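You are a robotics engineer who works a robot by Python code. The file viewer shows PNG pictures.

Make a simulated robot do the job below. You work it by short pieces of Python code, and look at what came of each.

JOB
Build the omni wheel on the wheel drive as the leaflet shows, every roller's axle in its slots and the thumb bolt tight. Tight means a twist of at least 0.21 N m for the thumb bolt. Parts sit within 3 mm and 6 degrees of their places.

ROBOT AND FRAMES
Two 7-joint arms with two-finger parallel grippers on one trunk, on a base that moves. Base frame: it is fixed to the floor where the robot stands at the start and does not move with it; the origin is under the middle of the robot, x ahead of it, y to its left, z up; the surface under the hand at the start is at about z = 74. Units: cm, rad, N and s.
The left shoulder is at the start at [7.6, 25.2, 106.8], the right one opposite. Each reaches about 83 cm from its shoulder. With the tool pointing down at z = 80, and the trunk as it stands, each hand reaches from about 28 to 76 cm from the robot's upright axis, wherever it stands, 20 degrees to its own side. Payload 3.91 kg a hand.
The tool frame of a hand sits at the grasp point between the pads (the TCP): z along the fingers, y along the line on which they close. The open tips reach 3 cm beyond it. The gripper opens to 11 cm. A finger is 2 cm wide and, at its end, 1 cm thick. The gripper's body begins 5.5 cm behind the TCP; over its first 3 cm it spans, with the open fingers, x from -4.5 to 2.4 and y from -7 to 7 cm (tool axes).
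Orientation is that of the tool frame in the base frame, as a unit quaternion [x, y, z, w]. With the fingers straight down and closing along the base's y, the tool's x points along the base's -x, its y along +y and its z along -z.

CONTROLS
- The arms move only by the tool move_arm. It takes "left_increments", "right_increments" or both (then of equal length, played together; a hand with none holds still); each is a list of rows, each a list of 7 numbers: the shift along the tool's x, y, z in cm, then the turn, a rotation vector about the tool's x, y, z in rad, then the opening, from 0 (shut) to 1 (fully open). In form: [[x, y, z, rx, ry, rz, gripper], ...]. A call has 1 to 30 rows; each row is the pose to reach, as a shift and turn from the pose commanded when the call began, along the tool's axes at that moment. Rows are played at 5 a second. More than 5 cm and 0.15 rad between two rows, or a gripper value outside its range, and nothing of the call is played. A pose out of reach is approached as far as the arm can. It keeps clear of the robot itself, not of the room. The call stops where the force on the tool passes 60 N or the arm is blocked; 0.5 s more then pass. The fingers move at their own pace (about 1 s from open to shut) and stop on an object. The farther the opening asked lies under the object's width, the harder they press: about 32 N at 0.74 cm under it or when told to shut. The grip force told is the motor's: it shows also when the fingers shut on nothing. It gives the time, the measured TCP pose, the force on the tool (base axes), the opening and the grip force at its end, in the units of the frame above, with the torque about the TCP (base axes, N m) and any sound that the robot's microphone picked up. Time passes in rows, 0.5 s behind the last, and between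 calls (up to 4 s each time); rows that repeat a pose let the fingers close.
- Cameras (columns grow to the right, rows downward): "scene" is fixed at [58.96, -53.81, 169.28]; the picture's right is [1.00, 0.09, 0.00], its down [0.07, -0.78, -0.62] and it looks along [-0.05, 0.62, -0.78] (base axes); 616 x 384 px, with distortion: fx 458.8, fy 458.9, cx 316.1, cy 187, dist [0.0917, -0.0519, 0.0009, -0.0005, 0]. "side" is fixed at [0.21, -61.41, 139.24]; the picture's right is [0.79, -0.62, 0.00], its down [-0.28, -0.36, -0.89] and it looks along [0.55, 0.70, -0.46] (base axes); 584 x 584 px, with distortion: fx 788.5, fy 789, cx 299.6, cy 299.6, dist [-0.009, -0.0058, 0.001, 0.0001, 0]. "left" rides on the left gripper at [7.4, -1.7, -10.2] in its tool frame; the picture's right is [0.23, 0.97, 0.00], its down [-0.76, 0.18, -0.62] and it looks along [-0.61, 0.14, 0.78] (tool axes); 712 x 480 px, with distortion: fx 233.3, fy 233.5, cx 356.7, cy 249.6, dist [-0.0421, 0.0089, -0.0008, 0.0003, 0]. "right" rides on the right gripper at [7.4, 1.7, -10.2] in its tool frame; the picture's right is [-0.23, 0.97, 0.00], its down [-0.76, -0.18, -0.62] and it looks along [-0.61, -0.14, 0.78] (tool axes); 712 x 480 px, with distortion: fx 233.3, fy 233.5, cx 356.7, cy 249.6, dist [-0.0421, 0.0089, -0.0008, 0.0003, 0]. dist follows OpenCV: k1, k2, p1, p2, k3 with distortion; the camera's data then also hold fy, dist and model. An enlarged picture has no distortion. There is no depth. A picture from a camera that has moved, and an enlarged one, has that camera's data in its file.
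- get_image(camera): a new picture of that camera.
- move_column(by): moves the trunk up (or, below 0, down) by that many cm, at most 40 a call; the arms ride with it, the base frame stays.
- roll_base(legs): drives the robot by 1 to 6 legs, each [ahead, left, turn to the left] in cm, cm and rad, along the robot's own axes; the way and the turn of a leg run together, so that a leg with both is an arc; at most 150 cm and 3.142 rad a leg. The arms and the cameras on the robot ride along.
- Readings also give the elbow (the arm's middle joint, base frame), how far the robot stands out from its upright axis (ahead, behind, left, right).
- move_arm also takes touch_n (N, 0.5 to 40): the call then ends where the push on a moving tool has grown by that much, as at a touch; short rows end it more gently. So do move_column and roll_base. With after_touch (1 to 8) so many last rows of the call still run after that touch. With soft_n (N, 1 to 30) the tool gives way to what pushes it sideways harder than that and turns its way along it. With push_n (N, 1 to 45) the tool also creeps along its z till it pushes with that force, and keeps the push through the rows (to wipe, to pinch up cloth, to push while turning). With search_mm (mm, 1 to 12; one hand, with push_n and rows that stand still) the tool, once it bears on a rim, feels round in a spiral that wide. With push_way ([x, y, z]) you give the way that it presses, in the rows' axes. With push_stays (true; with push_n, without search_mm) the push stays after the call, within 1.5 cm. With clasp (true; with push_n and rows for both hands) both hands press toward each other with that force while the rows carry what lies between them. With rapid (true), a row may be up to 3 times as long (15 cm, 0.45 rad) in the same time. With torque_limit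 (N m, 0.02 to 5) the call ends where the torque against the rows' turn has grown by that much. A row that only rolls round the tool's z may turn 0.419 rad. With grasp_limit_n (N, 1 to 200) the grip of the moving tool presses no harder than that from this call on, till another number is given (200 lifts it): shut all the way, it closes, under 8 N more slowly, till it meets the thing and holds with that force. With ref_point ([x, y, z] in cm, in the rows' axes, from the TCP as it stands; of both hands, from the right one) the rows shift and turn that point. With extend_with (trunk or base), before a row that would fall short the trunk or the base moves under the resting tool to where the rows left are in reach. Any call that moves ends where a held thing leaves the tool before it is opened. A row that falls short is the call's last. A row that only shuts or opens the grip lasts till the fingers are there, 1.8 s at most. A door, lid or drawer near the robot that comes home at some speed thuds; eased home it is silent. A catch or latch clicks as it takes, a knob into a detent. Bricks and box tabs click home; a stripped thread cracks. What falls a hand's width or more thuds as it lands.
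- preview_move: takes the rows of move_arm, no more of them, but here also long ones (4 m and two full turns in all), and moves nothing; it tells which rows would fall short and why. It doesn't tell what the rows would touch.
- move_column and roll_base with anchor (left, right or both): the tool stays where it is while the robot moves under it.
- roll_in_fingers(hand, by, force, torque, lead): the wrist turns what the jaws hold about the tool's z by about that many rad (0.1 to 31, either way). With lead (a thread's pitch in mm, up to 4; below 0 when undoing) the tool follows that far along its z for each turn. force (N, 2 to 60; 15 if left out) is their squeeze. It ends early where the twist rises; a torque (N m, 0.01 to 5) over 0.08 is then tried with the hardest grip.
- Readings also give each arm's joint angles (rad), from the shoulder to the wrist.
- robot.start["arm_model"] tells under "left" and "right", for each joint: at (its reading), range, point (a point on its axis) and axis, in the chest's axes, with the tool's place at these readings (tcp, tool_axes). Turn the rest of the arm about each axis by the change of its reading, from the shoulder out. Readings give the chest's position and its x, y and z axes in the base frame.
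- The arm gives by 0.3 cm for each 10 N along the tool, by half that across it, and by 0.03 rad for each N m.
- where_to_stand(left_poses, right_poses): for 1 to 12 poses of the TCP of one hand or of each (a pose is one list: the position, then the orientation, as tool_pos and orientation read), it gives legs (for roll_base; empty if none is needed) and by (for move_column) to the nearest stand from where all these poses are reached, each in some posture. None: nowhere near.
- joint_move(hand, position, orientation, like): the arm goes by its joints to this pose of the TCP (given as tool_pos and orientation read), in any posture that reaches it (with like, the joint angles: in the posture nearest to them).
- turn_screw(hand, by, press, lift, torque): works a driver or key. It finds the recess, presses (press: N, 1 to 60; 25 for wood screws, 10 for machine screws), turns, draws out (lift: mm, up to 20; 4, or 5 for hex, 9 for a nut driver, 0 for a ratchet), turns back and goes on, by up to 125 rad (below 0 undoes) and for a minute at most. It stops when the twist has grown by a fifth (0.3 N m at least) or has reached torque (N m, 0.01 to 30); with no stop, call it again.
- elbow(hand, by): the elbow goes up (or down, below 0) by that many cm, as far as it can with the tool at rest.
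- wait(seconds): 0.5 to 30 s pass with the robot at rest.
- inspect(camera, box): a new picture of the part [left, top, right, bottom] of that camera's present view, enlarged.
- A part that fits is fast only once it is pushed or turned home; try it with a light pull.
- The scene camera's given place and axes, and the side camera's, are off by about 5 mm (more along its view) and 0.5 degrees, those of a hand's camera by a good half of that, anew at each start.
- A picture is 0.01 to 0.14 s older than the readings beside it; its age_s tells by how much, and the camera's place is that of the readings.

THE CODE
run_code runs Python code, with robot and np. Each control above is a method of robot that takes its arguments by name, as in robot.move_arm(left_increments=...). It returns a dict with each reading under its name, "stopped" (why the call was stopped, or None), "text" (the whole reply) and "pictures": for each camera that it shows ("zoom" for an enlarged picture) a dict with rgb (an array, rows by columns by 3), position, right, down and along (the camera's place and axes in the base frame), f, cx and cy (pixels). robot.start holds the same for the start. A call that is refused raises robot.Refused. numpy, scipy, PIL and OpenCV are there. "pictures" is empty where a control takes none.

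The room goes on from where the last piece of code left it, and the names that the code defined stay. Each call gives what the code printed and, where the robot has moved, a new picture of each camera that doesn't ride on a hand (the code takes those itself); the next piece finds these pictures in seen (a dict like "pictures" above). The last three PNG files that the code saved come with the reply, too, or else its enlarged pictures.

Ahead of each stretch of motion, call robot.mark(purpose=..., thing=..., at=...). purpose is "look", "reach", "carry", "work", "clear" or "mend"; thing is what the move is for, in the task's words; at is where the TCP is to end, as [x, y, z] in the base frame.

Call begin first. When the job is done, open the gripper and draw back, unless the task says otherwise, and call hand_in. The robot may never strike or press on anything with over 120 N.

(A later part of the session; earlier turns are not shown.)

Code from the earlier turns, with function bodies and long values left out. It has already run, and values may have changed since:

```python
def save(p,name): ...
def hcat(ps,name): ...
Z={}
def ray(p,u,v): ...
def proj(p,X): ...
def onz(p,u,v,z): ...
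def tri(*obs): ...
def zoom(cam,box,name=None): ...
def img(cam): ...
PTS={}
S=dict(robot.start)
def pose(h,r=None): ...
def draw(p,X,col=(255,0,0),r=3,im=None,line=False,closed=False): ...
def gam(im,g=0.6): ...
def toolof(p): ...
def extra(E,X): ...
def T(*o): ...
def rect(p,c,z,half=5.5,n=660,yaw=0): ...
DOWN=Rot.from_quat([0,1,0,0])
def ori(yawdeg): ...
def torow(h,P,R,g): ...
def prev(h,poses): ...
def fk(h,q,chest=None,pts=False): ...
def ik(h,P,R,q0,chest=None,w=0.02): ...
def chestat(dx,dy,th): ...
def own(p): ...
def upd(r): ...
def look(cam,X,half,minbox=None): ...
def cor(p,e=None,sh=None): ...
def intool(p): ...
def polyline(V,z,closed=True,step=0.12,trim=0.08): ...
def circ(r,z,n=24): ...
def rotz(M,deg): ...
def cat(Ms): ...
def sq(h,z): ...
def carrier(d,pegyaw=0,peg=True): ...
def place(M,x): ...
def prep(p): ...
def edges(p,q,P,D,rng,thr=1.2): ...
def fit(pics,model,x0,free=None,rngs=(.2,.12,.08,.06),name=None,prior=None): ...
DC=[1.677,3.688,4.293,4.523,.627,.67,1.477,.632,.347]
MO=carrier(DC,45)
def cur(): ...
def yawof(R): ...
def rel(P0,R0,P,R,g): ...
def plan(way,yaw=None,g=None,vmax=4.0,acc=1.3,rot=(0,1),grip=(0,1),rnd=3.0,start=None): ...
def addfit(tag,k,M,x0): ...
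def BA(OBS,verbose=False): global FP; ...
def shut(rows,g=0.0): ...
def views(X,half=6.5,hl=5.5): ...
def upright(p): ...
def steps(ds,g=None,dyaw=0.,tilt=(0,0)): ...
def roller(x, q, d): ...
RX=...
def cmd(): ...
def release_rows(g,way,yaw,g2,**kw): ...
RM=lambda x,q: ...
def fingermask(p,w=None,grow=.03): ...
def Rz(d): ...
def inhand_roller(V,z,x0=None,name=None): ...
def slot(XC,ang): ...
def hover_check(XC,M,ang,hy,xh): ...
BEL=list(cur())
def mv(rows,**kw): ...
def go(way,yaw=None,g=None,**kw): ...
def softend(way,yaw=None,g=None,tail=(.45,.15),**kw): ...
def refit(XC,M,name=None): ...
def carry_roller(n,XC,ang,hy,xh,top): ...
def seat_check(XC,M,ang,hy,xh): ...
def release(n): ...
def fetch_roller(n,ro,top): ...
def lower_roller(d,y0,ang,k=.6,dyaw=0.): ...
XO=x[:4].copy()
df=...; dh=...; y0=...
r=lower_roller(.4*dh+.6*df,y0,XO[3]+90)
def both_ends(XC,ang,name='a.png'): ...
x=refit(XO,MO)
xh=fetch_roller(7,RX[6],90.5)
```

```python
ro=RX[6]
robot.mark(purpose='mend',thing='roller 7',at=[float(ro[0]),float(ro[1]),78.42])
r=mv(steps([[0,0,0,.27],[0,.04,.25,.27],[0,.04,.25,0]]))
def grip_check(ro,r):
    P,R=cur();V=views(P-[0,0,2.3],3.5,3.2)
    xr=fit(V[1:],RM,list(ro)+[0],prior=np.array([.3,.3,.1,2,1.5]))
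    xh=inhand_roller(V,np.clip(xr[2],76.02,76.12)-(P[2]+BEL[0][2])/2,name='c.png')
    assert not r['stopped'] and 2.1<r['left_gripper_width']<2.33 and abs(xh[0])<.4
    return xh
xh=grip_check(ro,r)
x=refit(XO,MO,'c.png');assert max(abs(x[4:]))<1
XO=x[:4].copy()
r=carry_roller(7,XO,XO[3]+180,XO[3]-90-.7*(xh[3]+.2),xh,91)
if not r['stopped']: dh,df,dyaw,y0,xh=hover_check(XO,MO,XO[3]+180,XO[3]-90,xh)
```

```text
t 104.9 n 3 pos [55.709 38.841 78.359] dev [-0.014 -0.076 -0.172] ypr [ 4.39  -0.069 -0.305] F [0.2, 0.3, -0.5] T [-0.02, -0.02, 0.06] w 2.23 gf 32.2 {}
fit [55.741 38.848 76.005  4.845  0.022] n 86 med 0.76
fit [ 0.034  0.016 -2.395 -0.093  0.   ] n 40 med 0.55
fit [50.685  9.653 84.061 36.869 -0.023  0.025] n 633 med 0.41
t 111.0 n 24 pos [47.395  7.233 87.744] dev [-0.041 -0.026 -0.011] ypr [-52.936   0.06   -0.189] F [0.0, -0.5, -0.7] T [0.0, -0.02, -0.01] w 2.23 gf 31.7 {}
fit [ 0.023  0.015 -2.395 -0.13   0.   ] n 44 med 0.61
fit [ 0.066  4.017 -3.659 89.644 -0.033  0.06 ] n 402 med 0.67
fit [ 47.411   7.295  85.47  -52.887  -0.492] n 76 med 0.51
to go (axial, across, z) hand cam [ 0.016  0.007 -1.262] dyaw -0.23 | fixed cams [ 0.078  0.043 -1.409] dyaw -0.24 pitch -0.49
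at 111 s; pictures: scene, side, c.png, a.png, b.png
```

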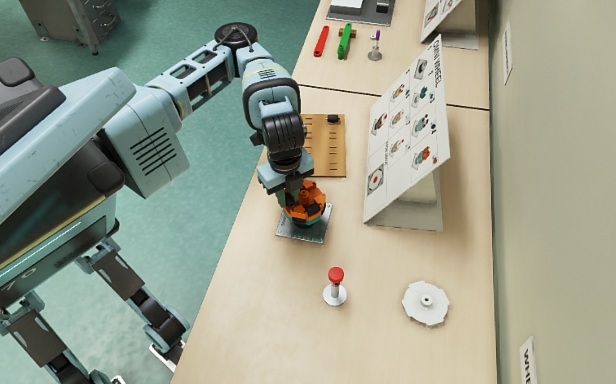

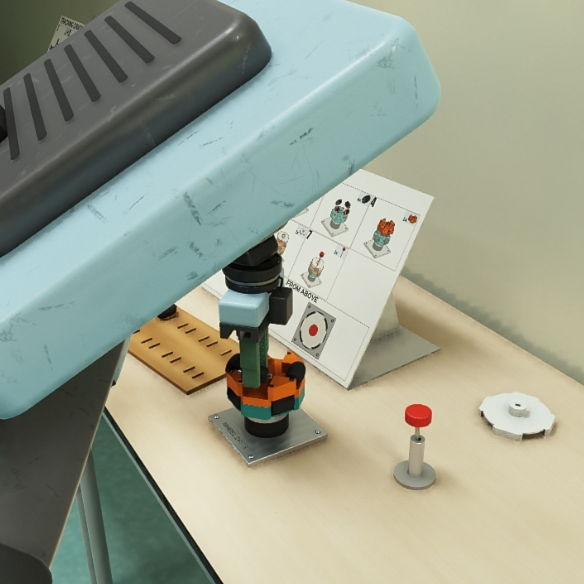

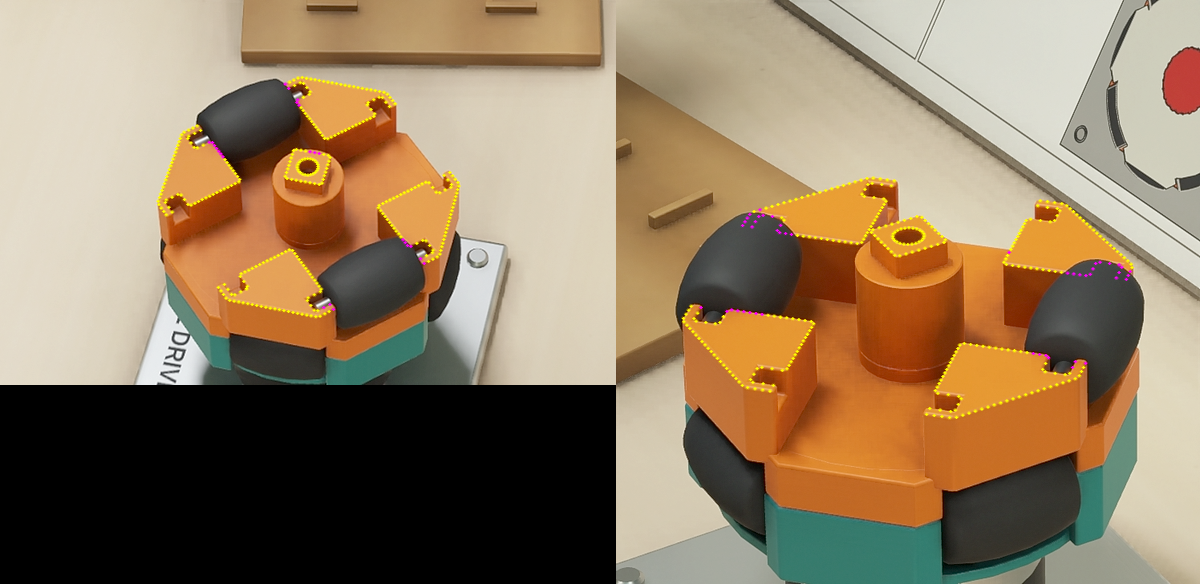

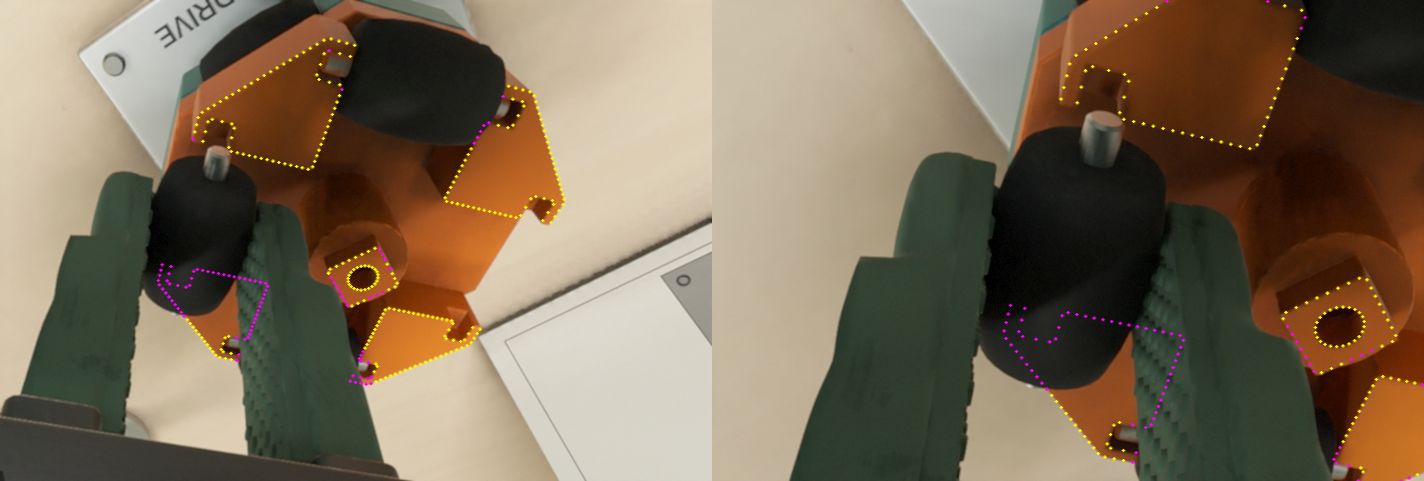

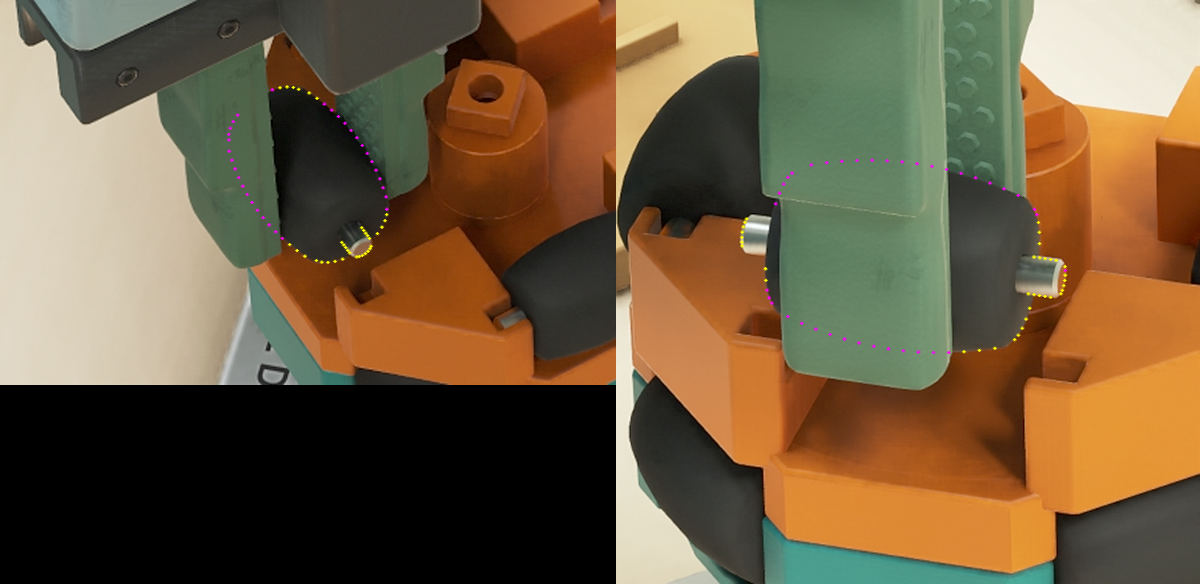

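```python
r=lower_roller(.3*dh+.7*df,y0,XO[3]+180)
d,x=seat_check(XO,MO,XO[3]+180,XO[3]-90,xh)
ro=fit([look('scene',RX[7][:3],4),look('side',RX[7][:3],4)],RM,RX[7],free=[0,1,3],name='b.png');print(RX[7])
```

```text
t 112.9 n 7 pos [47.488  7.301 86.355] dev [0.037 0.076 0.309] ypr [-52.96    0.065  -0.191] F [0.2, -0.3, -0.4] T [0.0, -0.01, -0.04] w 2.23 gf 31.5 {'stopped in row 7 (left hand)': "the force on the tool changed by as much as was asked; the commanded pose now lies on the row's line, as far along as the tool got"}
fit [50.708  9.725 84.046 36.675 -0.429 -0.074] n 367 med 0.79
roller minus slot (axial, across, z) [-0.016  0.028 -0.101]
fit [ 0.071  0.015 -2.395 -0.058  0.   ] n 41 med 0.86
fit [55.318 44.66  76.015  4.729] n 118 med 0.74
[55.296 44.714 76.015  4.005]
at 113 s; pictures: scene, side, a.png, b.png
```

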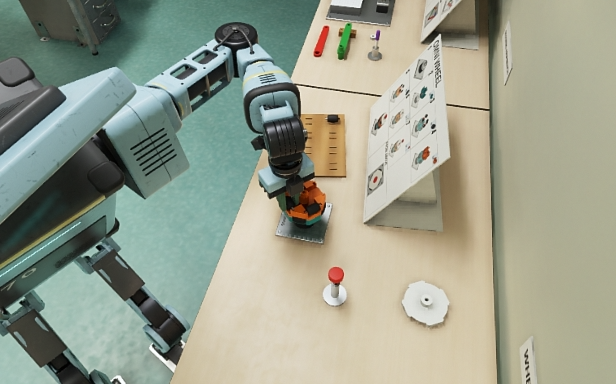

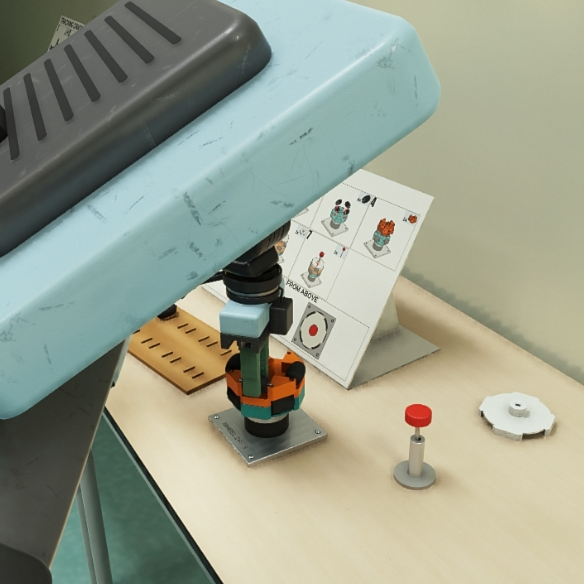

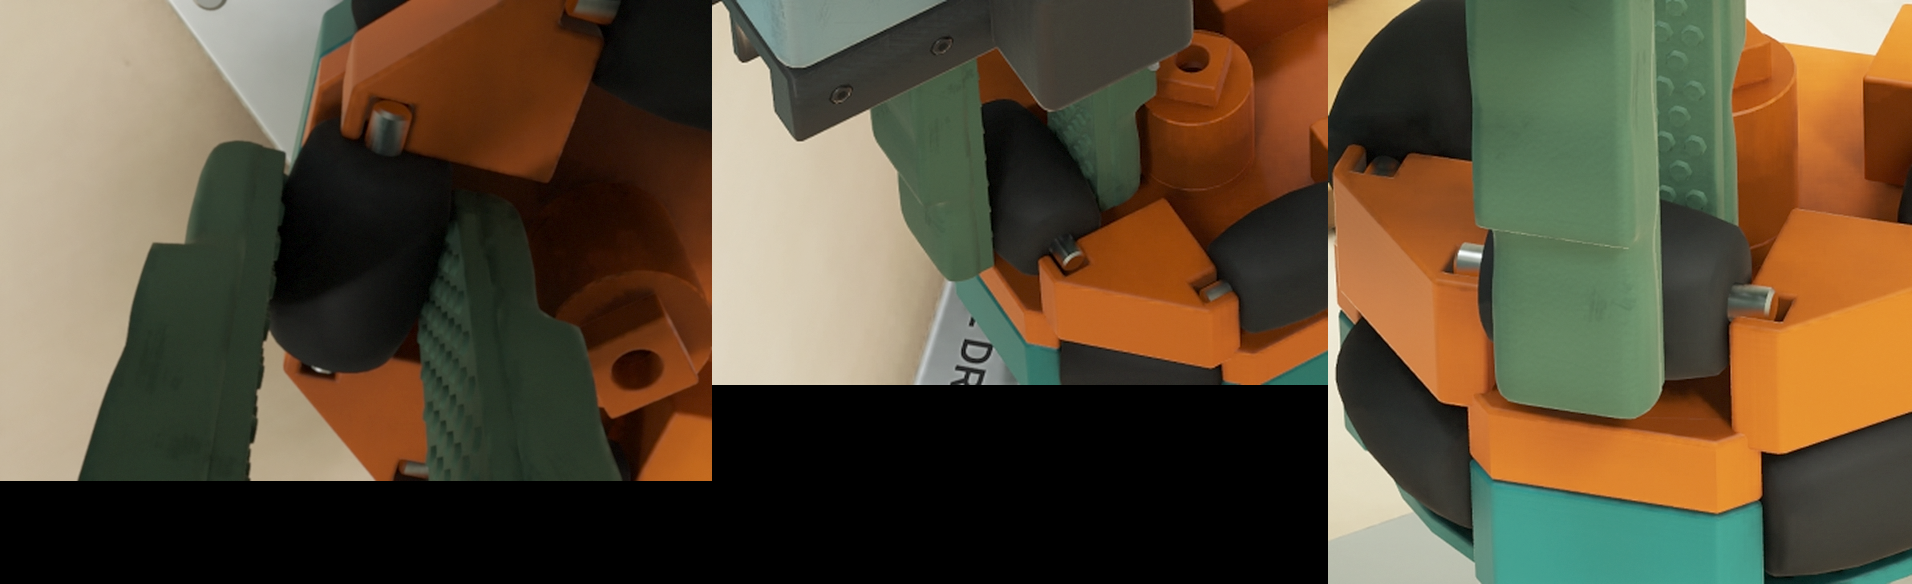

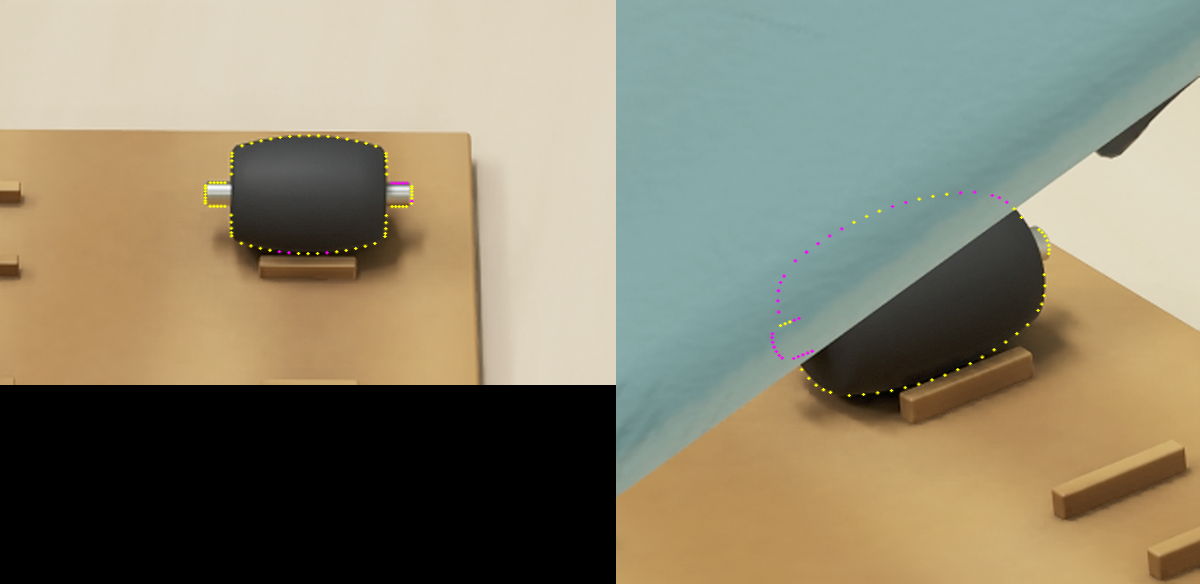

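```python
release(7)
both_ends(XO,XO[3]+180)
```

```text
t 113.5 n 1 pos [47.505  7.304 86.366] dev [0.041 0.052 0.011] ypr [-52.96    0.066  -0.196] F [0.8, -0.3, -0.5] T [-0.04, 0.05, 0.02] w 2.93 gf 0.1 {'left_mean force': [-0.22, -0.22, 0.1], 'right_mean force': [-0.14, -0.09, 0.26]}
at 114 s; pictures: scene, side, a.png
```

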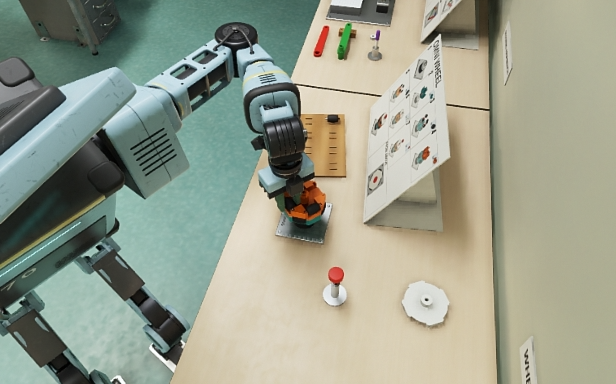

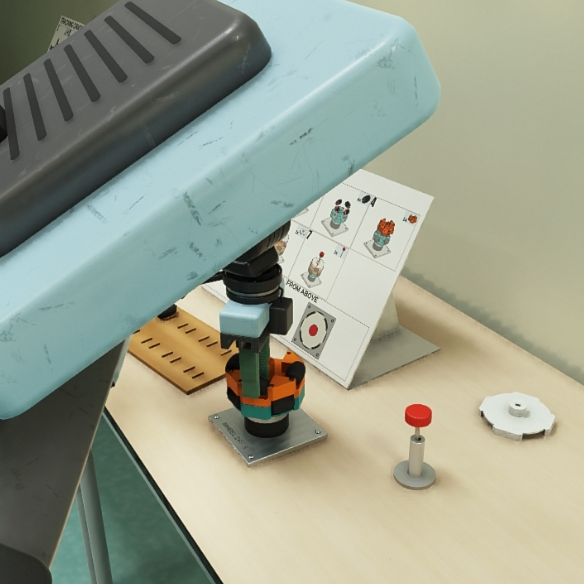

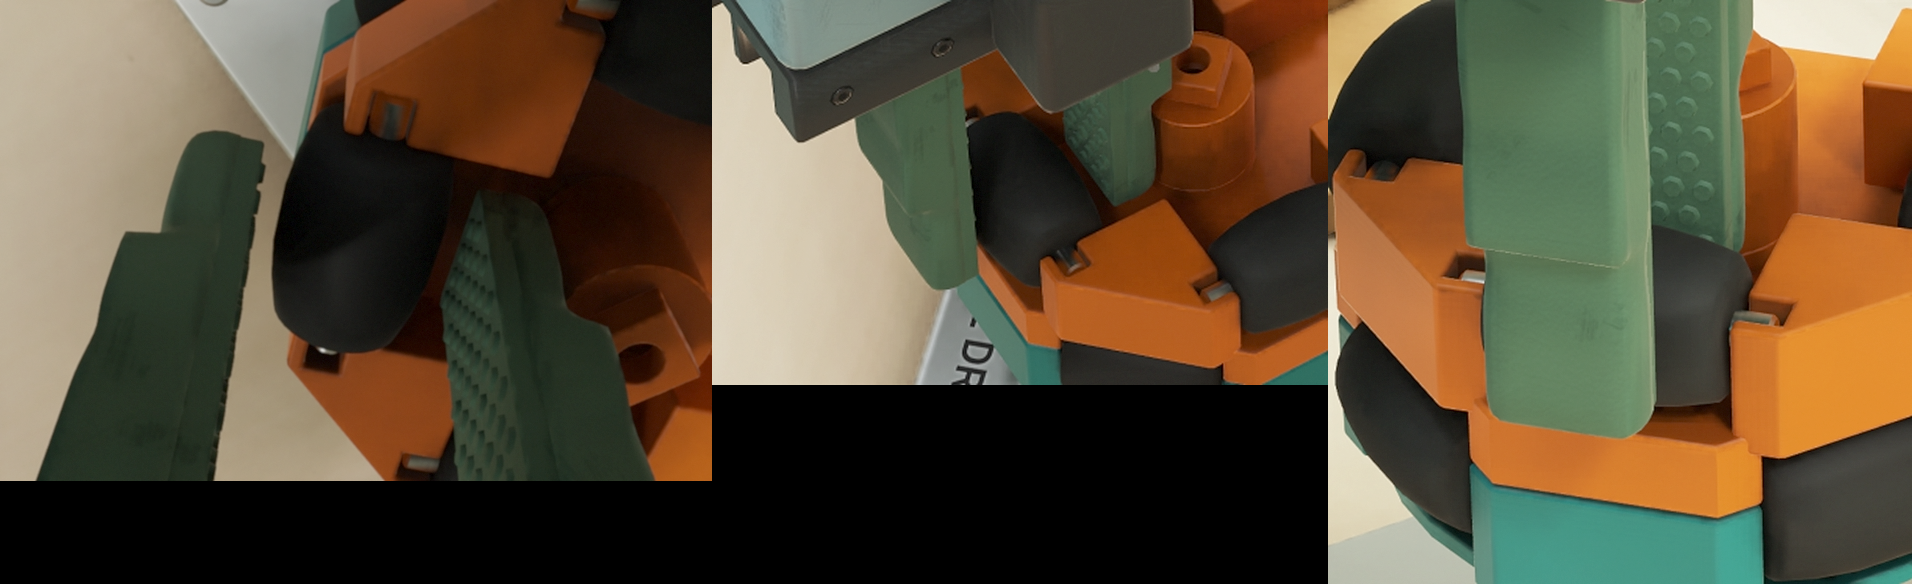

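```python
robot.mark(purpose='reach',thing='roller 8',at=[float(ro[0]),float(ro[1]),78.43])
P,R=BEL
r=mv(shut(softend([[P[0],P[1],91.3],[ro[0],ro[1],88.5],[ro[0],ro[1]+.05,78.44]],4.35,.34,tail=(.8,.25),rot=(.22,.88),grip=(.3,.5),rnd=2.5,acc=1.0)))
xh=grip_check(ro,r)
x=refit(XO,MO,'c.png');assert max(abs(x[4:]))<1
XO=x[:4].copy()
r=carry_roller(8,XO,XO[3],XO[3]-90-.7*(xh[3]+.2),xh,90.5)
if not r['stopped']: dh,df,dyaw,y0,xh=hover_check(XO,MO,XO[3],XO[3]-90,xh)
```

```text
t 118.5 n 22 pos [55.38  44.749 78.486] dev [0.062 0.039 0.046] ypr [ 4.144  0.04  -0.113] F [-0.7, -0.5, -0.5] T [0.01, -0.01, -0.01] w 2.23 gf 32.2 {}
fit [55.334 44.749 76.049  5.785  0.012] n 85 med 0.85
fit [-0.036  0.013 -2.422  0.114  0.   ] n 40 med 0.61
fit [50.695  9.715 84.062 36.835 -0.041 -0.035] n 611 med 0.42
t 123.5 n 24 pos [53.884 12.119 87.848] dev [-0.04   0.03   0.064] ypr [-53.345   0.124   0.15 ] F [0.2, 0.4, -0.1] T [0.04, 0.04, 0.02] w 2.23 gf 32.0 {}
fit [-0.048  0.008 -2.422 -0.104  0.   ] n 44 med 0.59
fit [-0.007 -4.024 -3.66  90.17  -0.214  0.028] n 359 med 0.41
fit [ 53.853  12.2    85.464 -52.582  -0.504] n 71 med 0.55
to go (axial, across, z) hand cam [ 0.026 -0.039 -1.253] dyaw 0.27 | fixed cams [ 0.095 -0.027 -1.402] dyaw -0.58 pitch -0.5
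at 123 s; pictures: scene, side, c.png, a.png, b.png
```

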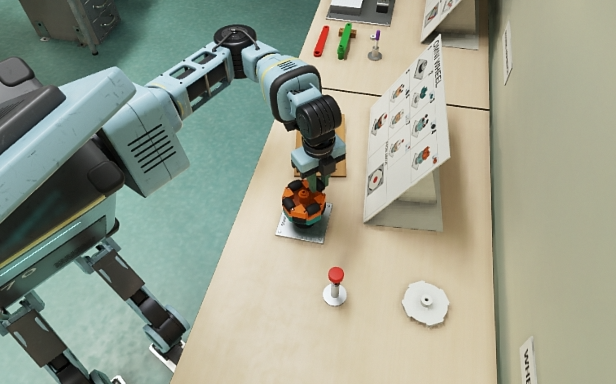

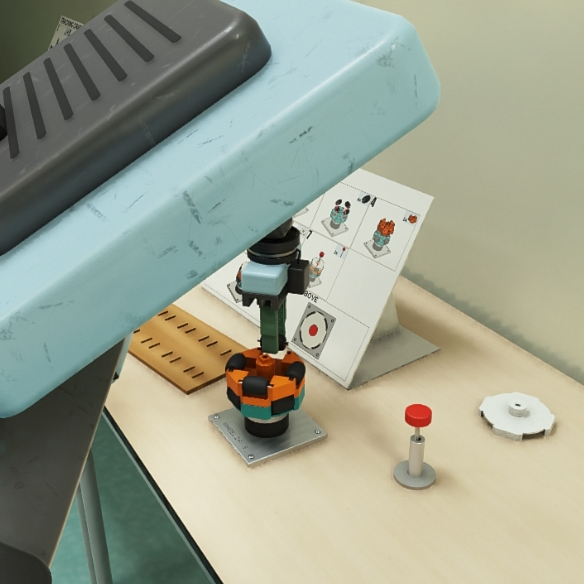

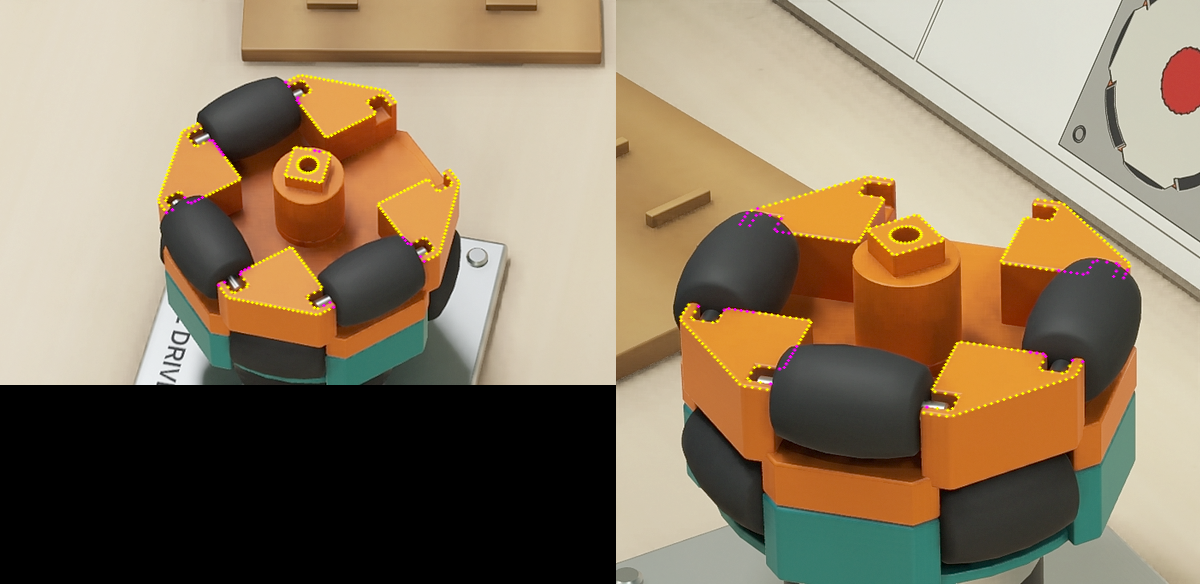

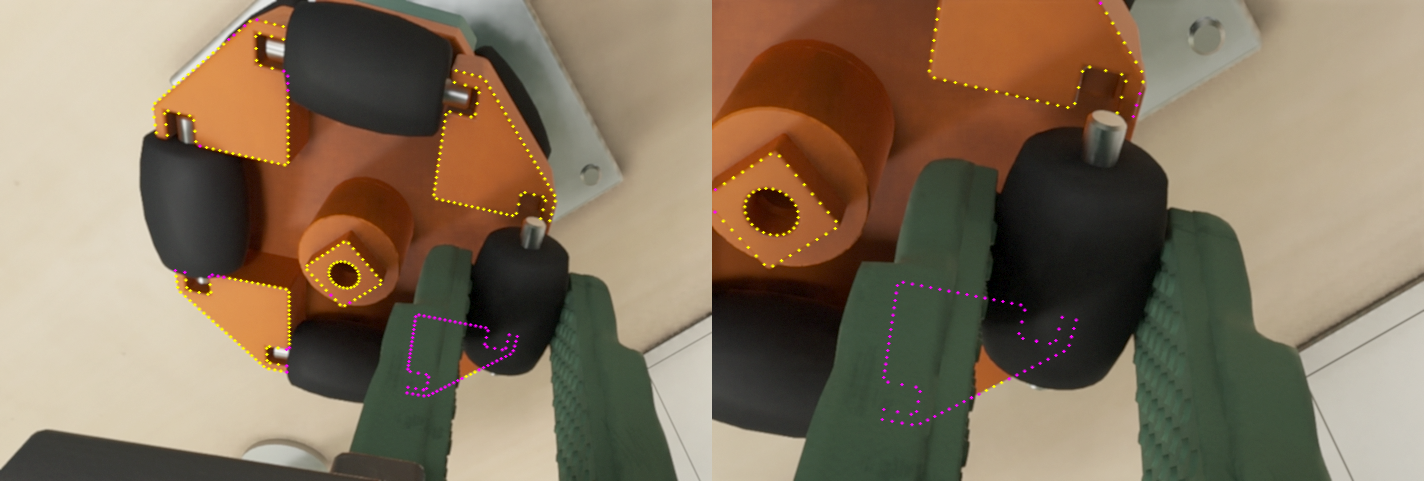

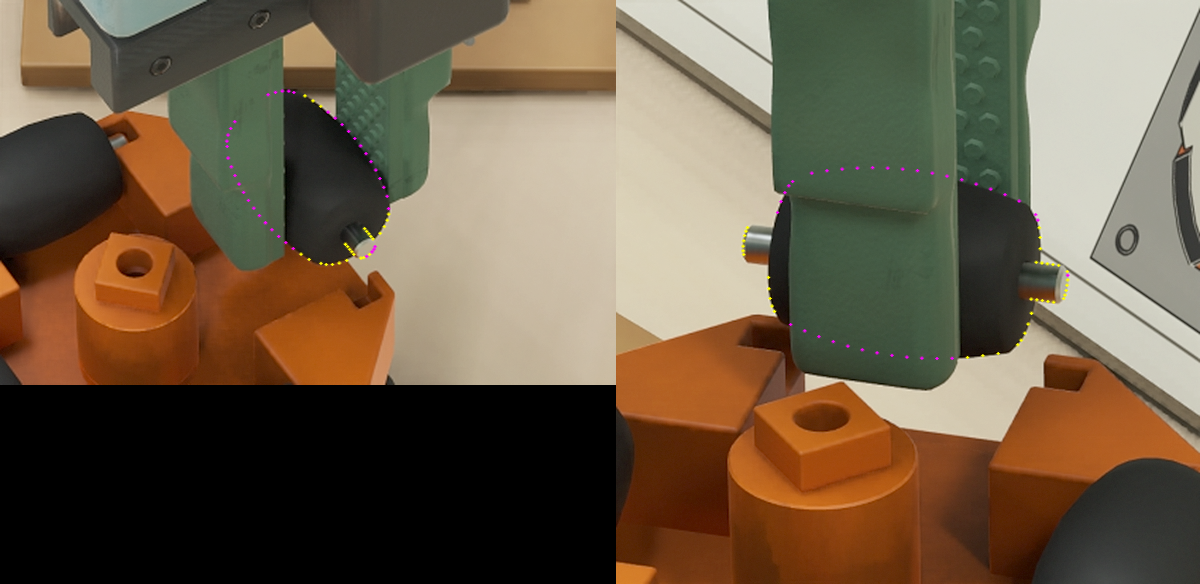

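```python
r=lower_roller(.3*dh+.7*df+[0,0,.05],y0,XO[3])
d,x=seat_check(XO,MO,XO[3],XO[3]-90,xh)
def cover(d):
    rd,hz,rh,rc=d;a,r2,e=DC[0],DC[3],DC[5]
    B=cat([polyline([(r2,a),(r2,a+e)],0,False,5),polyline([(a,r2),(a+e,r2)],0,False,5),polyline([(r2,a+e),(a+e,r2)],0,False,20)])
    t=np.linspace(-.3,.3,12);A=(np.stack([rd*np.cos(t),rd*np.sin(t),0*t],1),np.stack([-np.sin(t),np.cos(t),0*t],1))
    return cat([rotz(cat([B,A]),90*i) for i in range(4)]+[circ(rh,hz,32),circ(rc,hz,20)])
Vw=[look(c,PTS['whole']-[0,0,1.3],6) for c in('scene','side')]
xw=fit(Vw+[Z['L2w']],lambda x,q:place(cover(x[4:]),x[:4]),list(PTS['whole']-[0,0,1.25])+[-23.3,4.54,1.25,1.18,.48],name='b.png',rngs=(.15,.1,.08,.06))
MW=cover(xw[4:])
```

```text
t 125.3 n 7 pos [53.946 11.95  86.053] dev [ 0.013 -0.107 -0.106] ypr [-53.332   0.028   0.219] F [-0.3, -0.5, 1.2] T [-0.03, 0.0, 0.01] w 2.23 gf 32.0 {}
fit [50.699  9.715 84.06  36.94  -0.046  0.018] n 467 med 0.41
roller minus slot (axial, across, z) [ 0.111 -0.031 -0.431]
fit [-0.036  0.009 -2.422  0.528  0.   ] n 39 med 0.7
fit [ 78.841  -9.806  75.264 -22.792   4.579   1.31    1.186   0.48 ] n 631 med 0.53
at 125 s; pictures: scene, side, a.png, b.png
```

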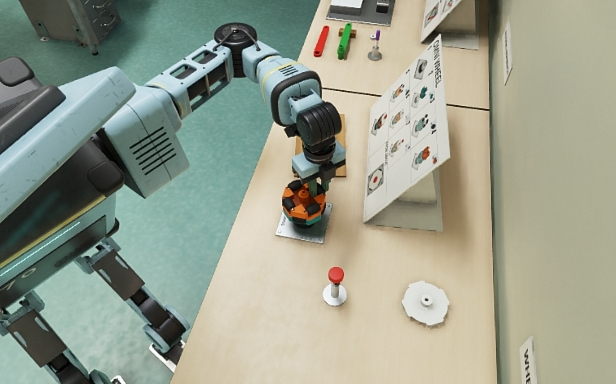

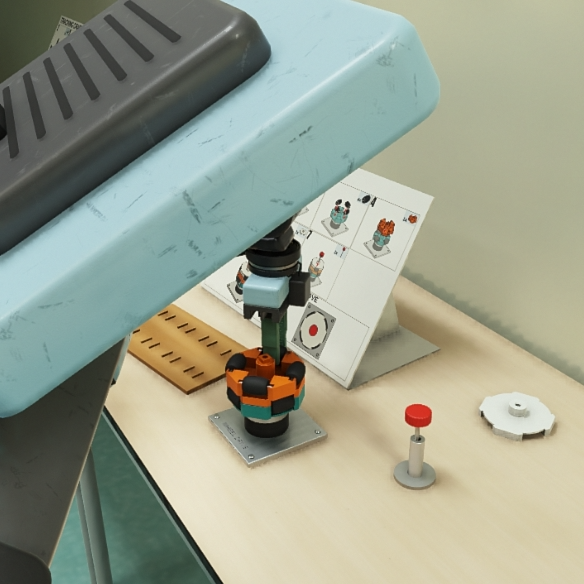

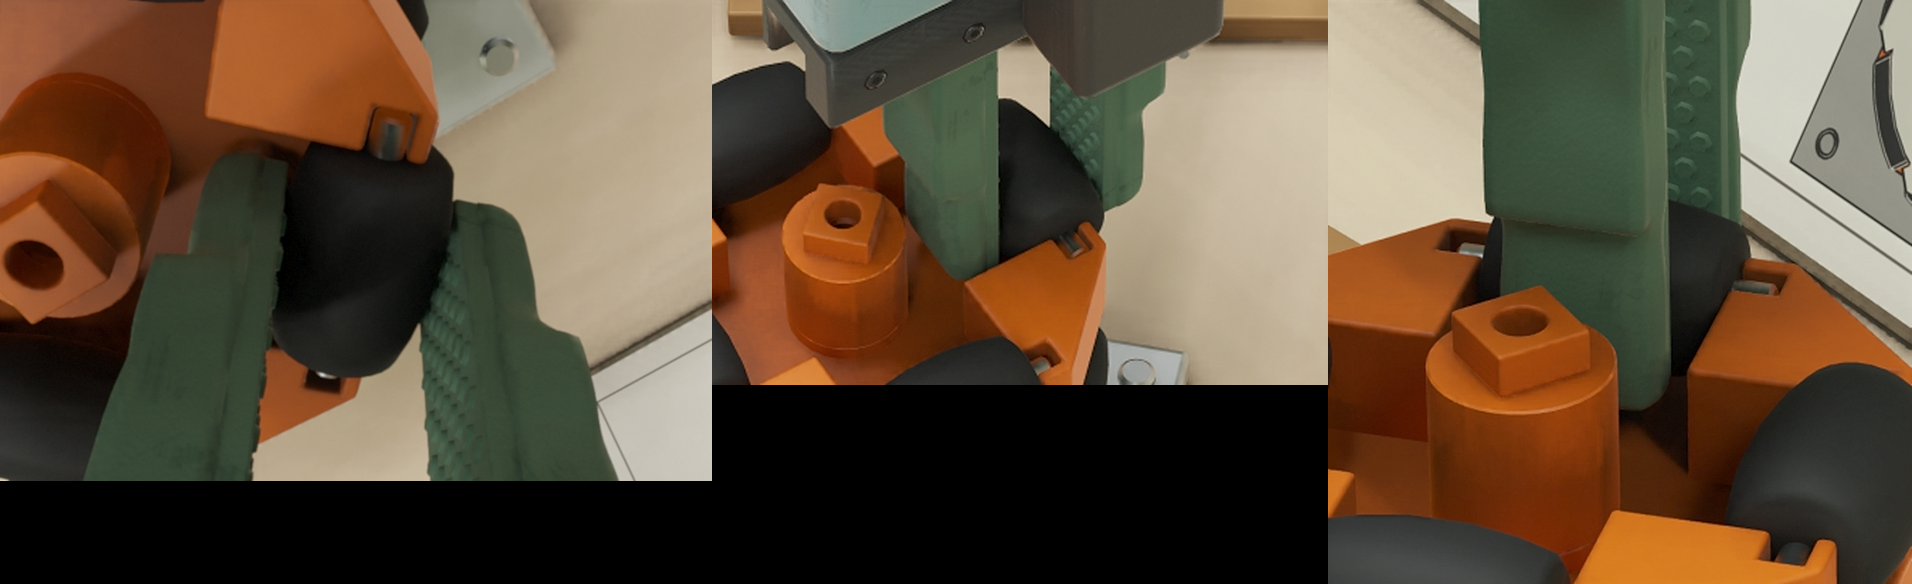

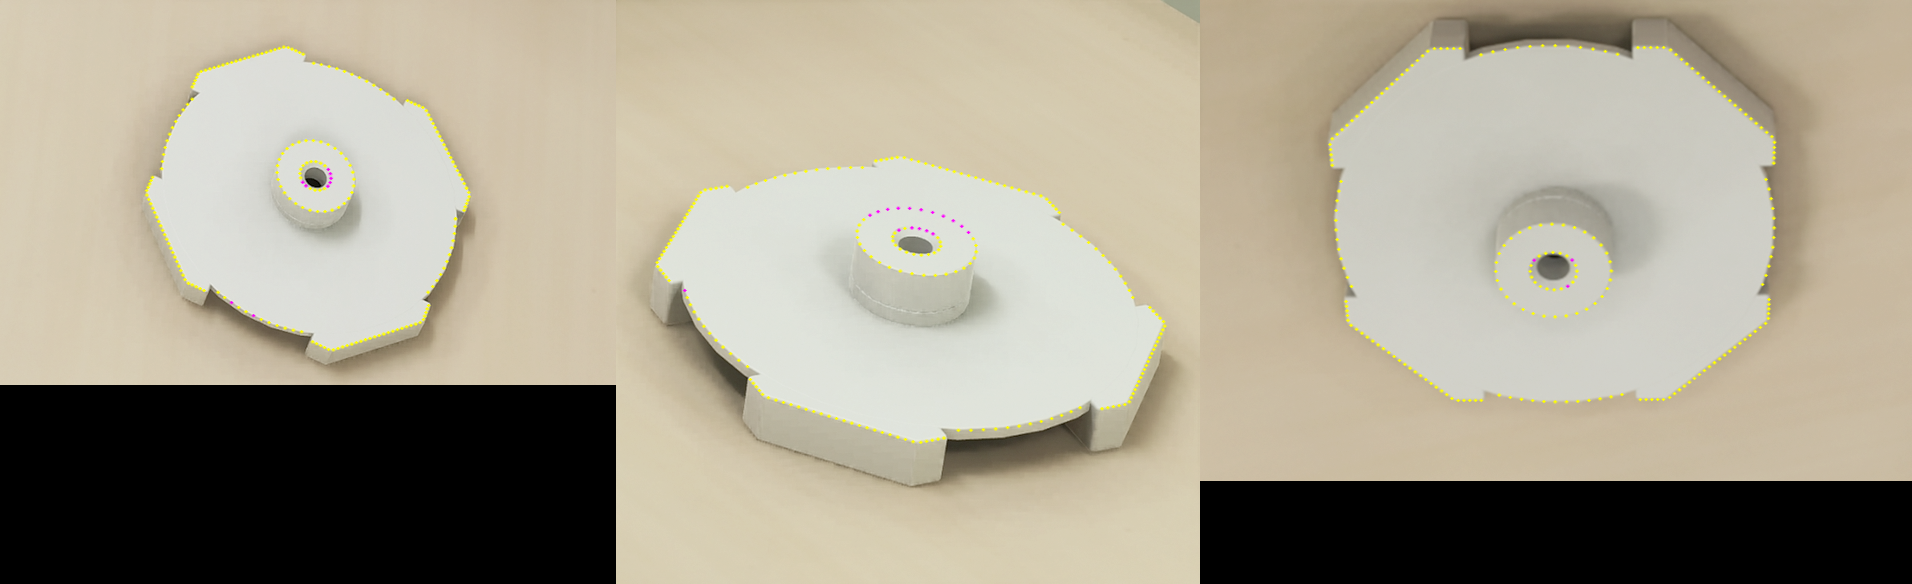

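```python
release(8)
robot.mark(purpose='reach',thing='white cover',at=[float(xw[0]),float(xw[1]),78.36])
P,R=BEL
rows=softend([[P[0],P[1],91.3],[xw[0],xw[1],88],[xw[0],xw[1],80.2]],-30,.42,tail=(.6,.2),rot=(.22,.8),grip=(.3,.5),rnd=2.8,acc=.9)
pv=robot.preview_move(left_increments=rows+[rel(P,R,[xw[0],xw[1],78.2],ori(-30),.4)])['text'];print(pv);assert 'every row' in pv
r=mv(rows);print(S['left_joint angles'])
P,R=cur();V=views(xw[:3]);U=R*DOWN.inv()
xh=fit([upright(V[0])],lambda x,q:place(MW,x),list(U.inv().apply(xw[:3]-P))+[xw[3]+30,0,0],rngs=(.3,.2,.1,.06,.05),name='a.png',prior=np.array([1,1,.05,2,.2,.2]))
x=refit(XO,MO,'b.png')
```

```text
t 126.1 n 1 pos [53.946 11.949 86.053] dev [ 0.008 -0.071 -0.069] ypr [-53.33    0.029   0.218] F [0.0, 1.0, 0.9] T [-0.02, -0.01, -0.01] w 2.94 gf 0.0 {'left_mean force': [0.24, -0.13, 0.19], 'right_mean force': [-0.16, 0.11, -0.15]}
every row is in reach
t 130.0 n 18 pos [79.006 -9.651 80.166] dev [ 0.165  0.155 -0.034] ypr [-30.095   0.085   0.032] F [0.7, -0.5, -0.4] T [0.0, 0.01, -0.02] w 4.62 gf 0.1 {}
[-1.061, 2.403, 1.353, 0.71, 1.738, -1.381, 0.075]
fit [-0.092 -0.249 -4.848  7.42  -0.732  0.608] n 167 med 0.62
fit [50.654  9.685 84.06  36.725 -0.084 -0.037] n 560 med 0.42
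at 130 s; pictures: scene, side, a.png, b.png
```

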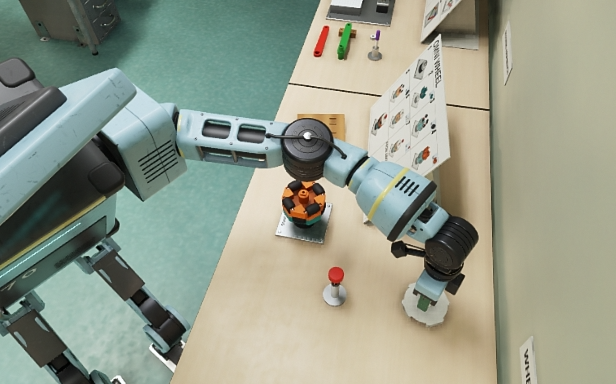

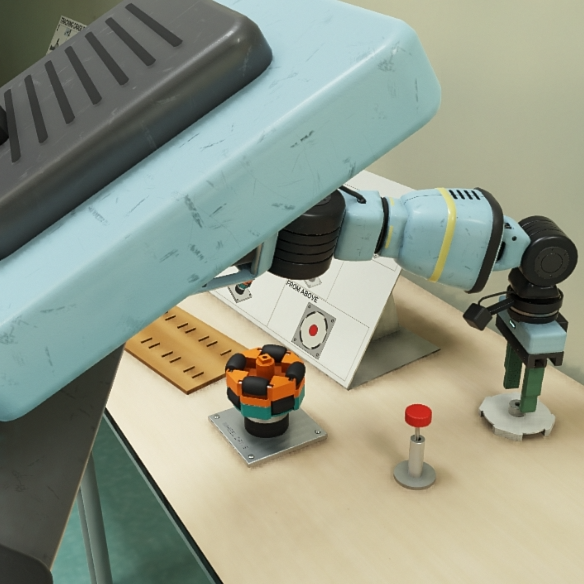

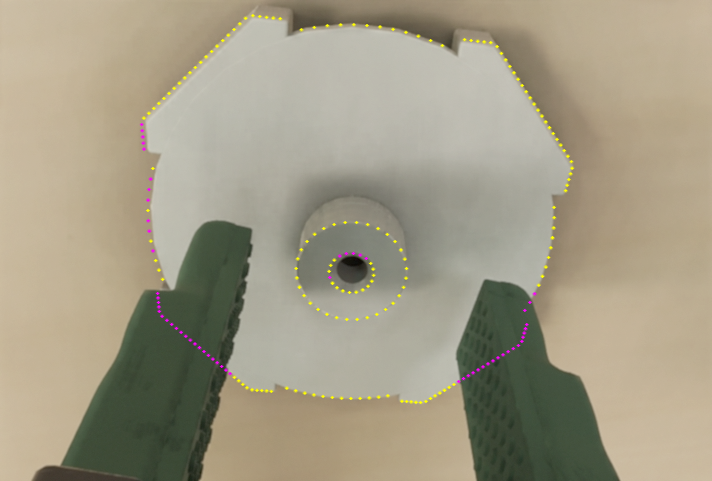

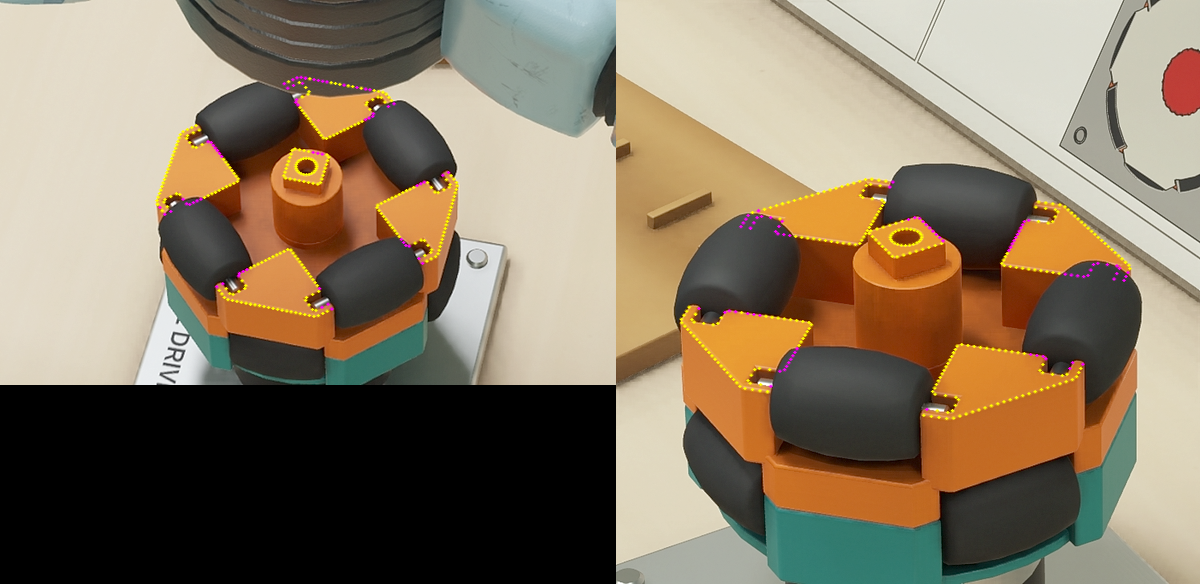

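```python
XO=x[:4].copy()
e=.7*Rz(-30.1).apply([xh[0],xh[1],0])
r=mv(shut(steps([[e[0]*.5,e[1]*.5,-.4],[e[0],e[1],-1.1],[e[0],e[1],-1.55],[e[0],e[1],-1.73]])))
P,R=cur();V=views(xw[:3]);U=R*DOWN.inv()
x=fit(V[1:],lambda x,q:place(MW,x),list(xw[:4])+[0,0],name='b.png')
xh=fit([upright(V[0])],lambda x,q:place(MW,x),[0,0,xw[2]-P[2],xw[3]+30.1,0,0],rngs=(.2,.1,.06,.05),name='a.png',prior=np.array([1,1,.05,2,.2,.2]))
```

```text
t 131.7 n 5 pos [78.817 -9.835 78.53 ] dev [0.059 0.038 0.072] ypr [-29.641  -0.019   0.112] F [-0.6, -0.1, 1.0] T [0.02, -0.06, 0.02] w 2.27 gf 31.8 {}
fit [ 78.835  -9.843  75.259 -22.629   0.114  -0.194] n 256 med 0.41
fit [ 0.027 -0.002 -3.305  6.724 -0.81   0.034] n 157 med 0.42
at 132 s; pictures: scene, side, b.png, a.png
```

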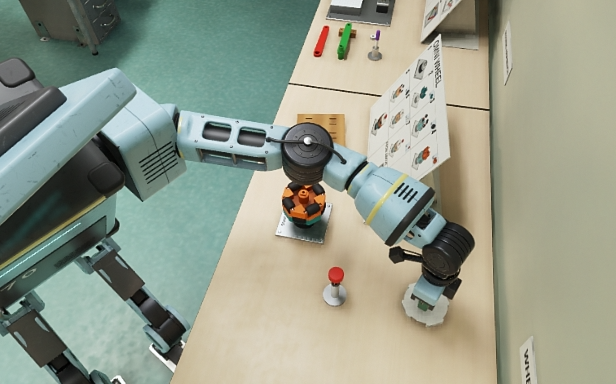

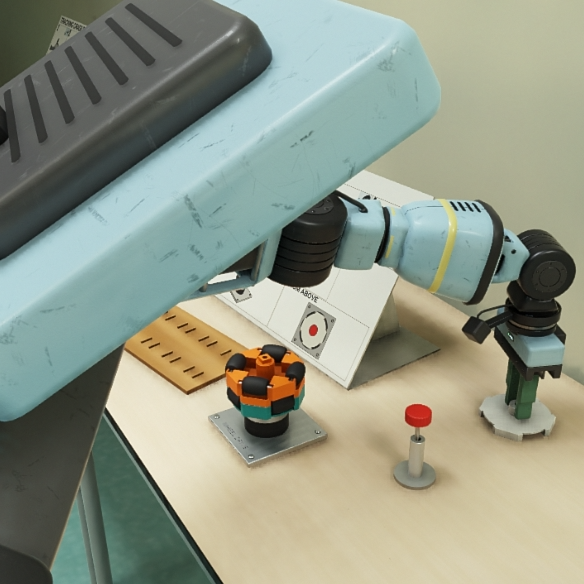

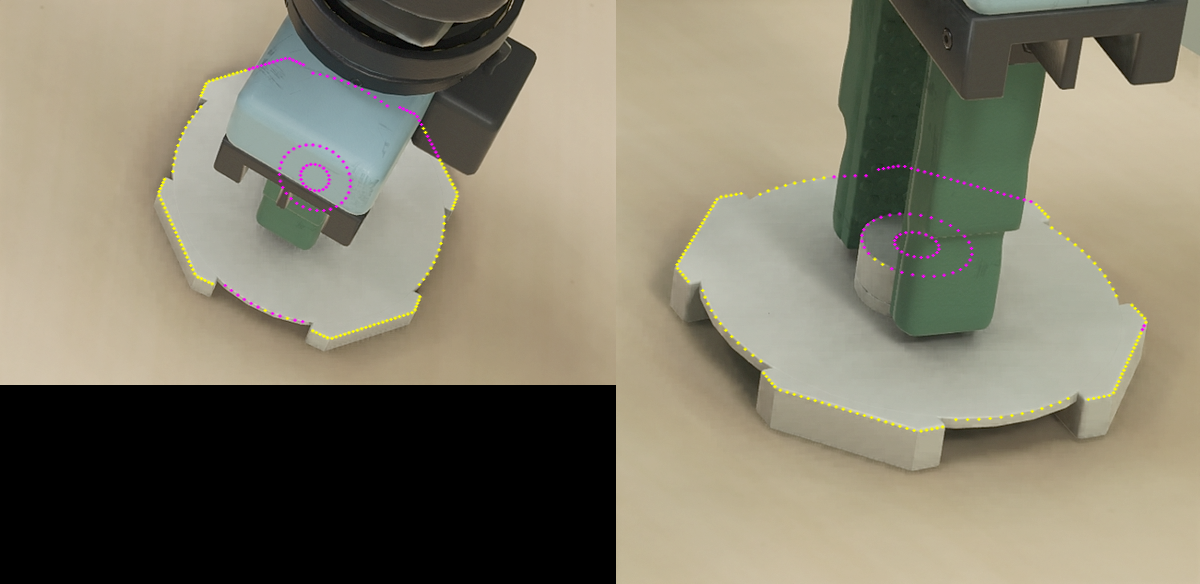

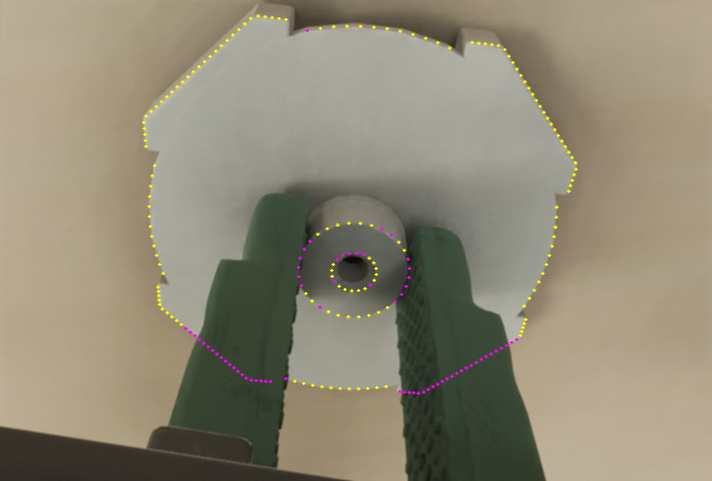

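```python
yaw=XO[3]-90-6.87;Pt=np.r_[XO[:2],0]-Rz(yaw).apply(xh[:3])
robot.mark(purpose='carry',thing='white cover',at=[float(Pt[0]),float(Pt[1]),88.5])
P,R=BEL
rows=softend([[P[0],P[1],83],[61,2.5,91.3],[Pt[0],Pt[1],91.5],[Pt[0],Pt[1],89.75]],yaw,rot=(.15,.85),vmax=2.6,acc=.6,rnd=4)
r=mv(rows)
P,R=cur();x0=list(P+Rz(yaw).apply(xh[:3]))+[yaw+6.87,0,0]
V=views(x0[:3])
x=fit(V[1:],lambda x,q:place(MW,x),x0,name='a.png')
xh=fit([upright(V[0])],lambda x,q:place(MW,x),xh,name='b.png',prior=np.array([1,1,.05,2,.2,.2]));print(XO)
```

```text
t 137.1 n 25 pos [50.615  9.646 89.685] dev [-0.028 -0.063 -0.065] ypr [-59.98   -0.185  -0.191] F [0.9, -0.3, -0.5] T [-0.02, -0.01, 0.0] w 2.27 gf 31.7 {}
fit [ 50.674   9.655  86.442 -53.138  -0.475   0.043] n 280 med 0.75
fit [-0.003 -0.033 -3.292  6.339  0.227 -0.157] n 145 med 0.9
[50.654  9.685 84.06  36.725]
at 137 s; pictures: scene, side, a.png, b.png
```

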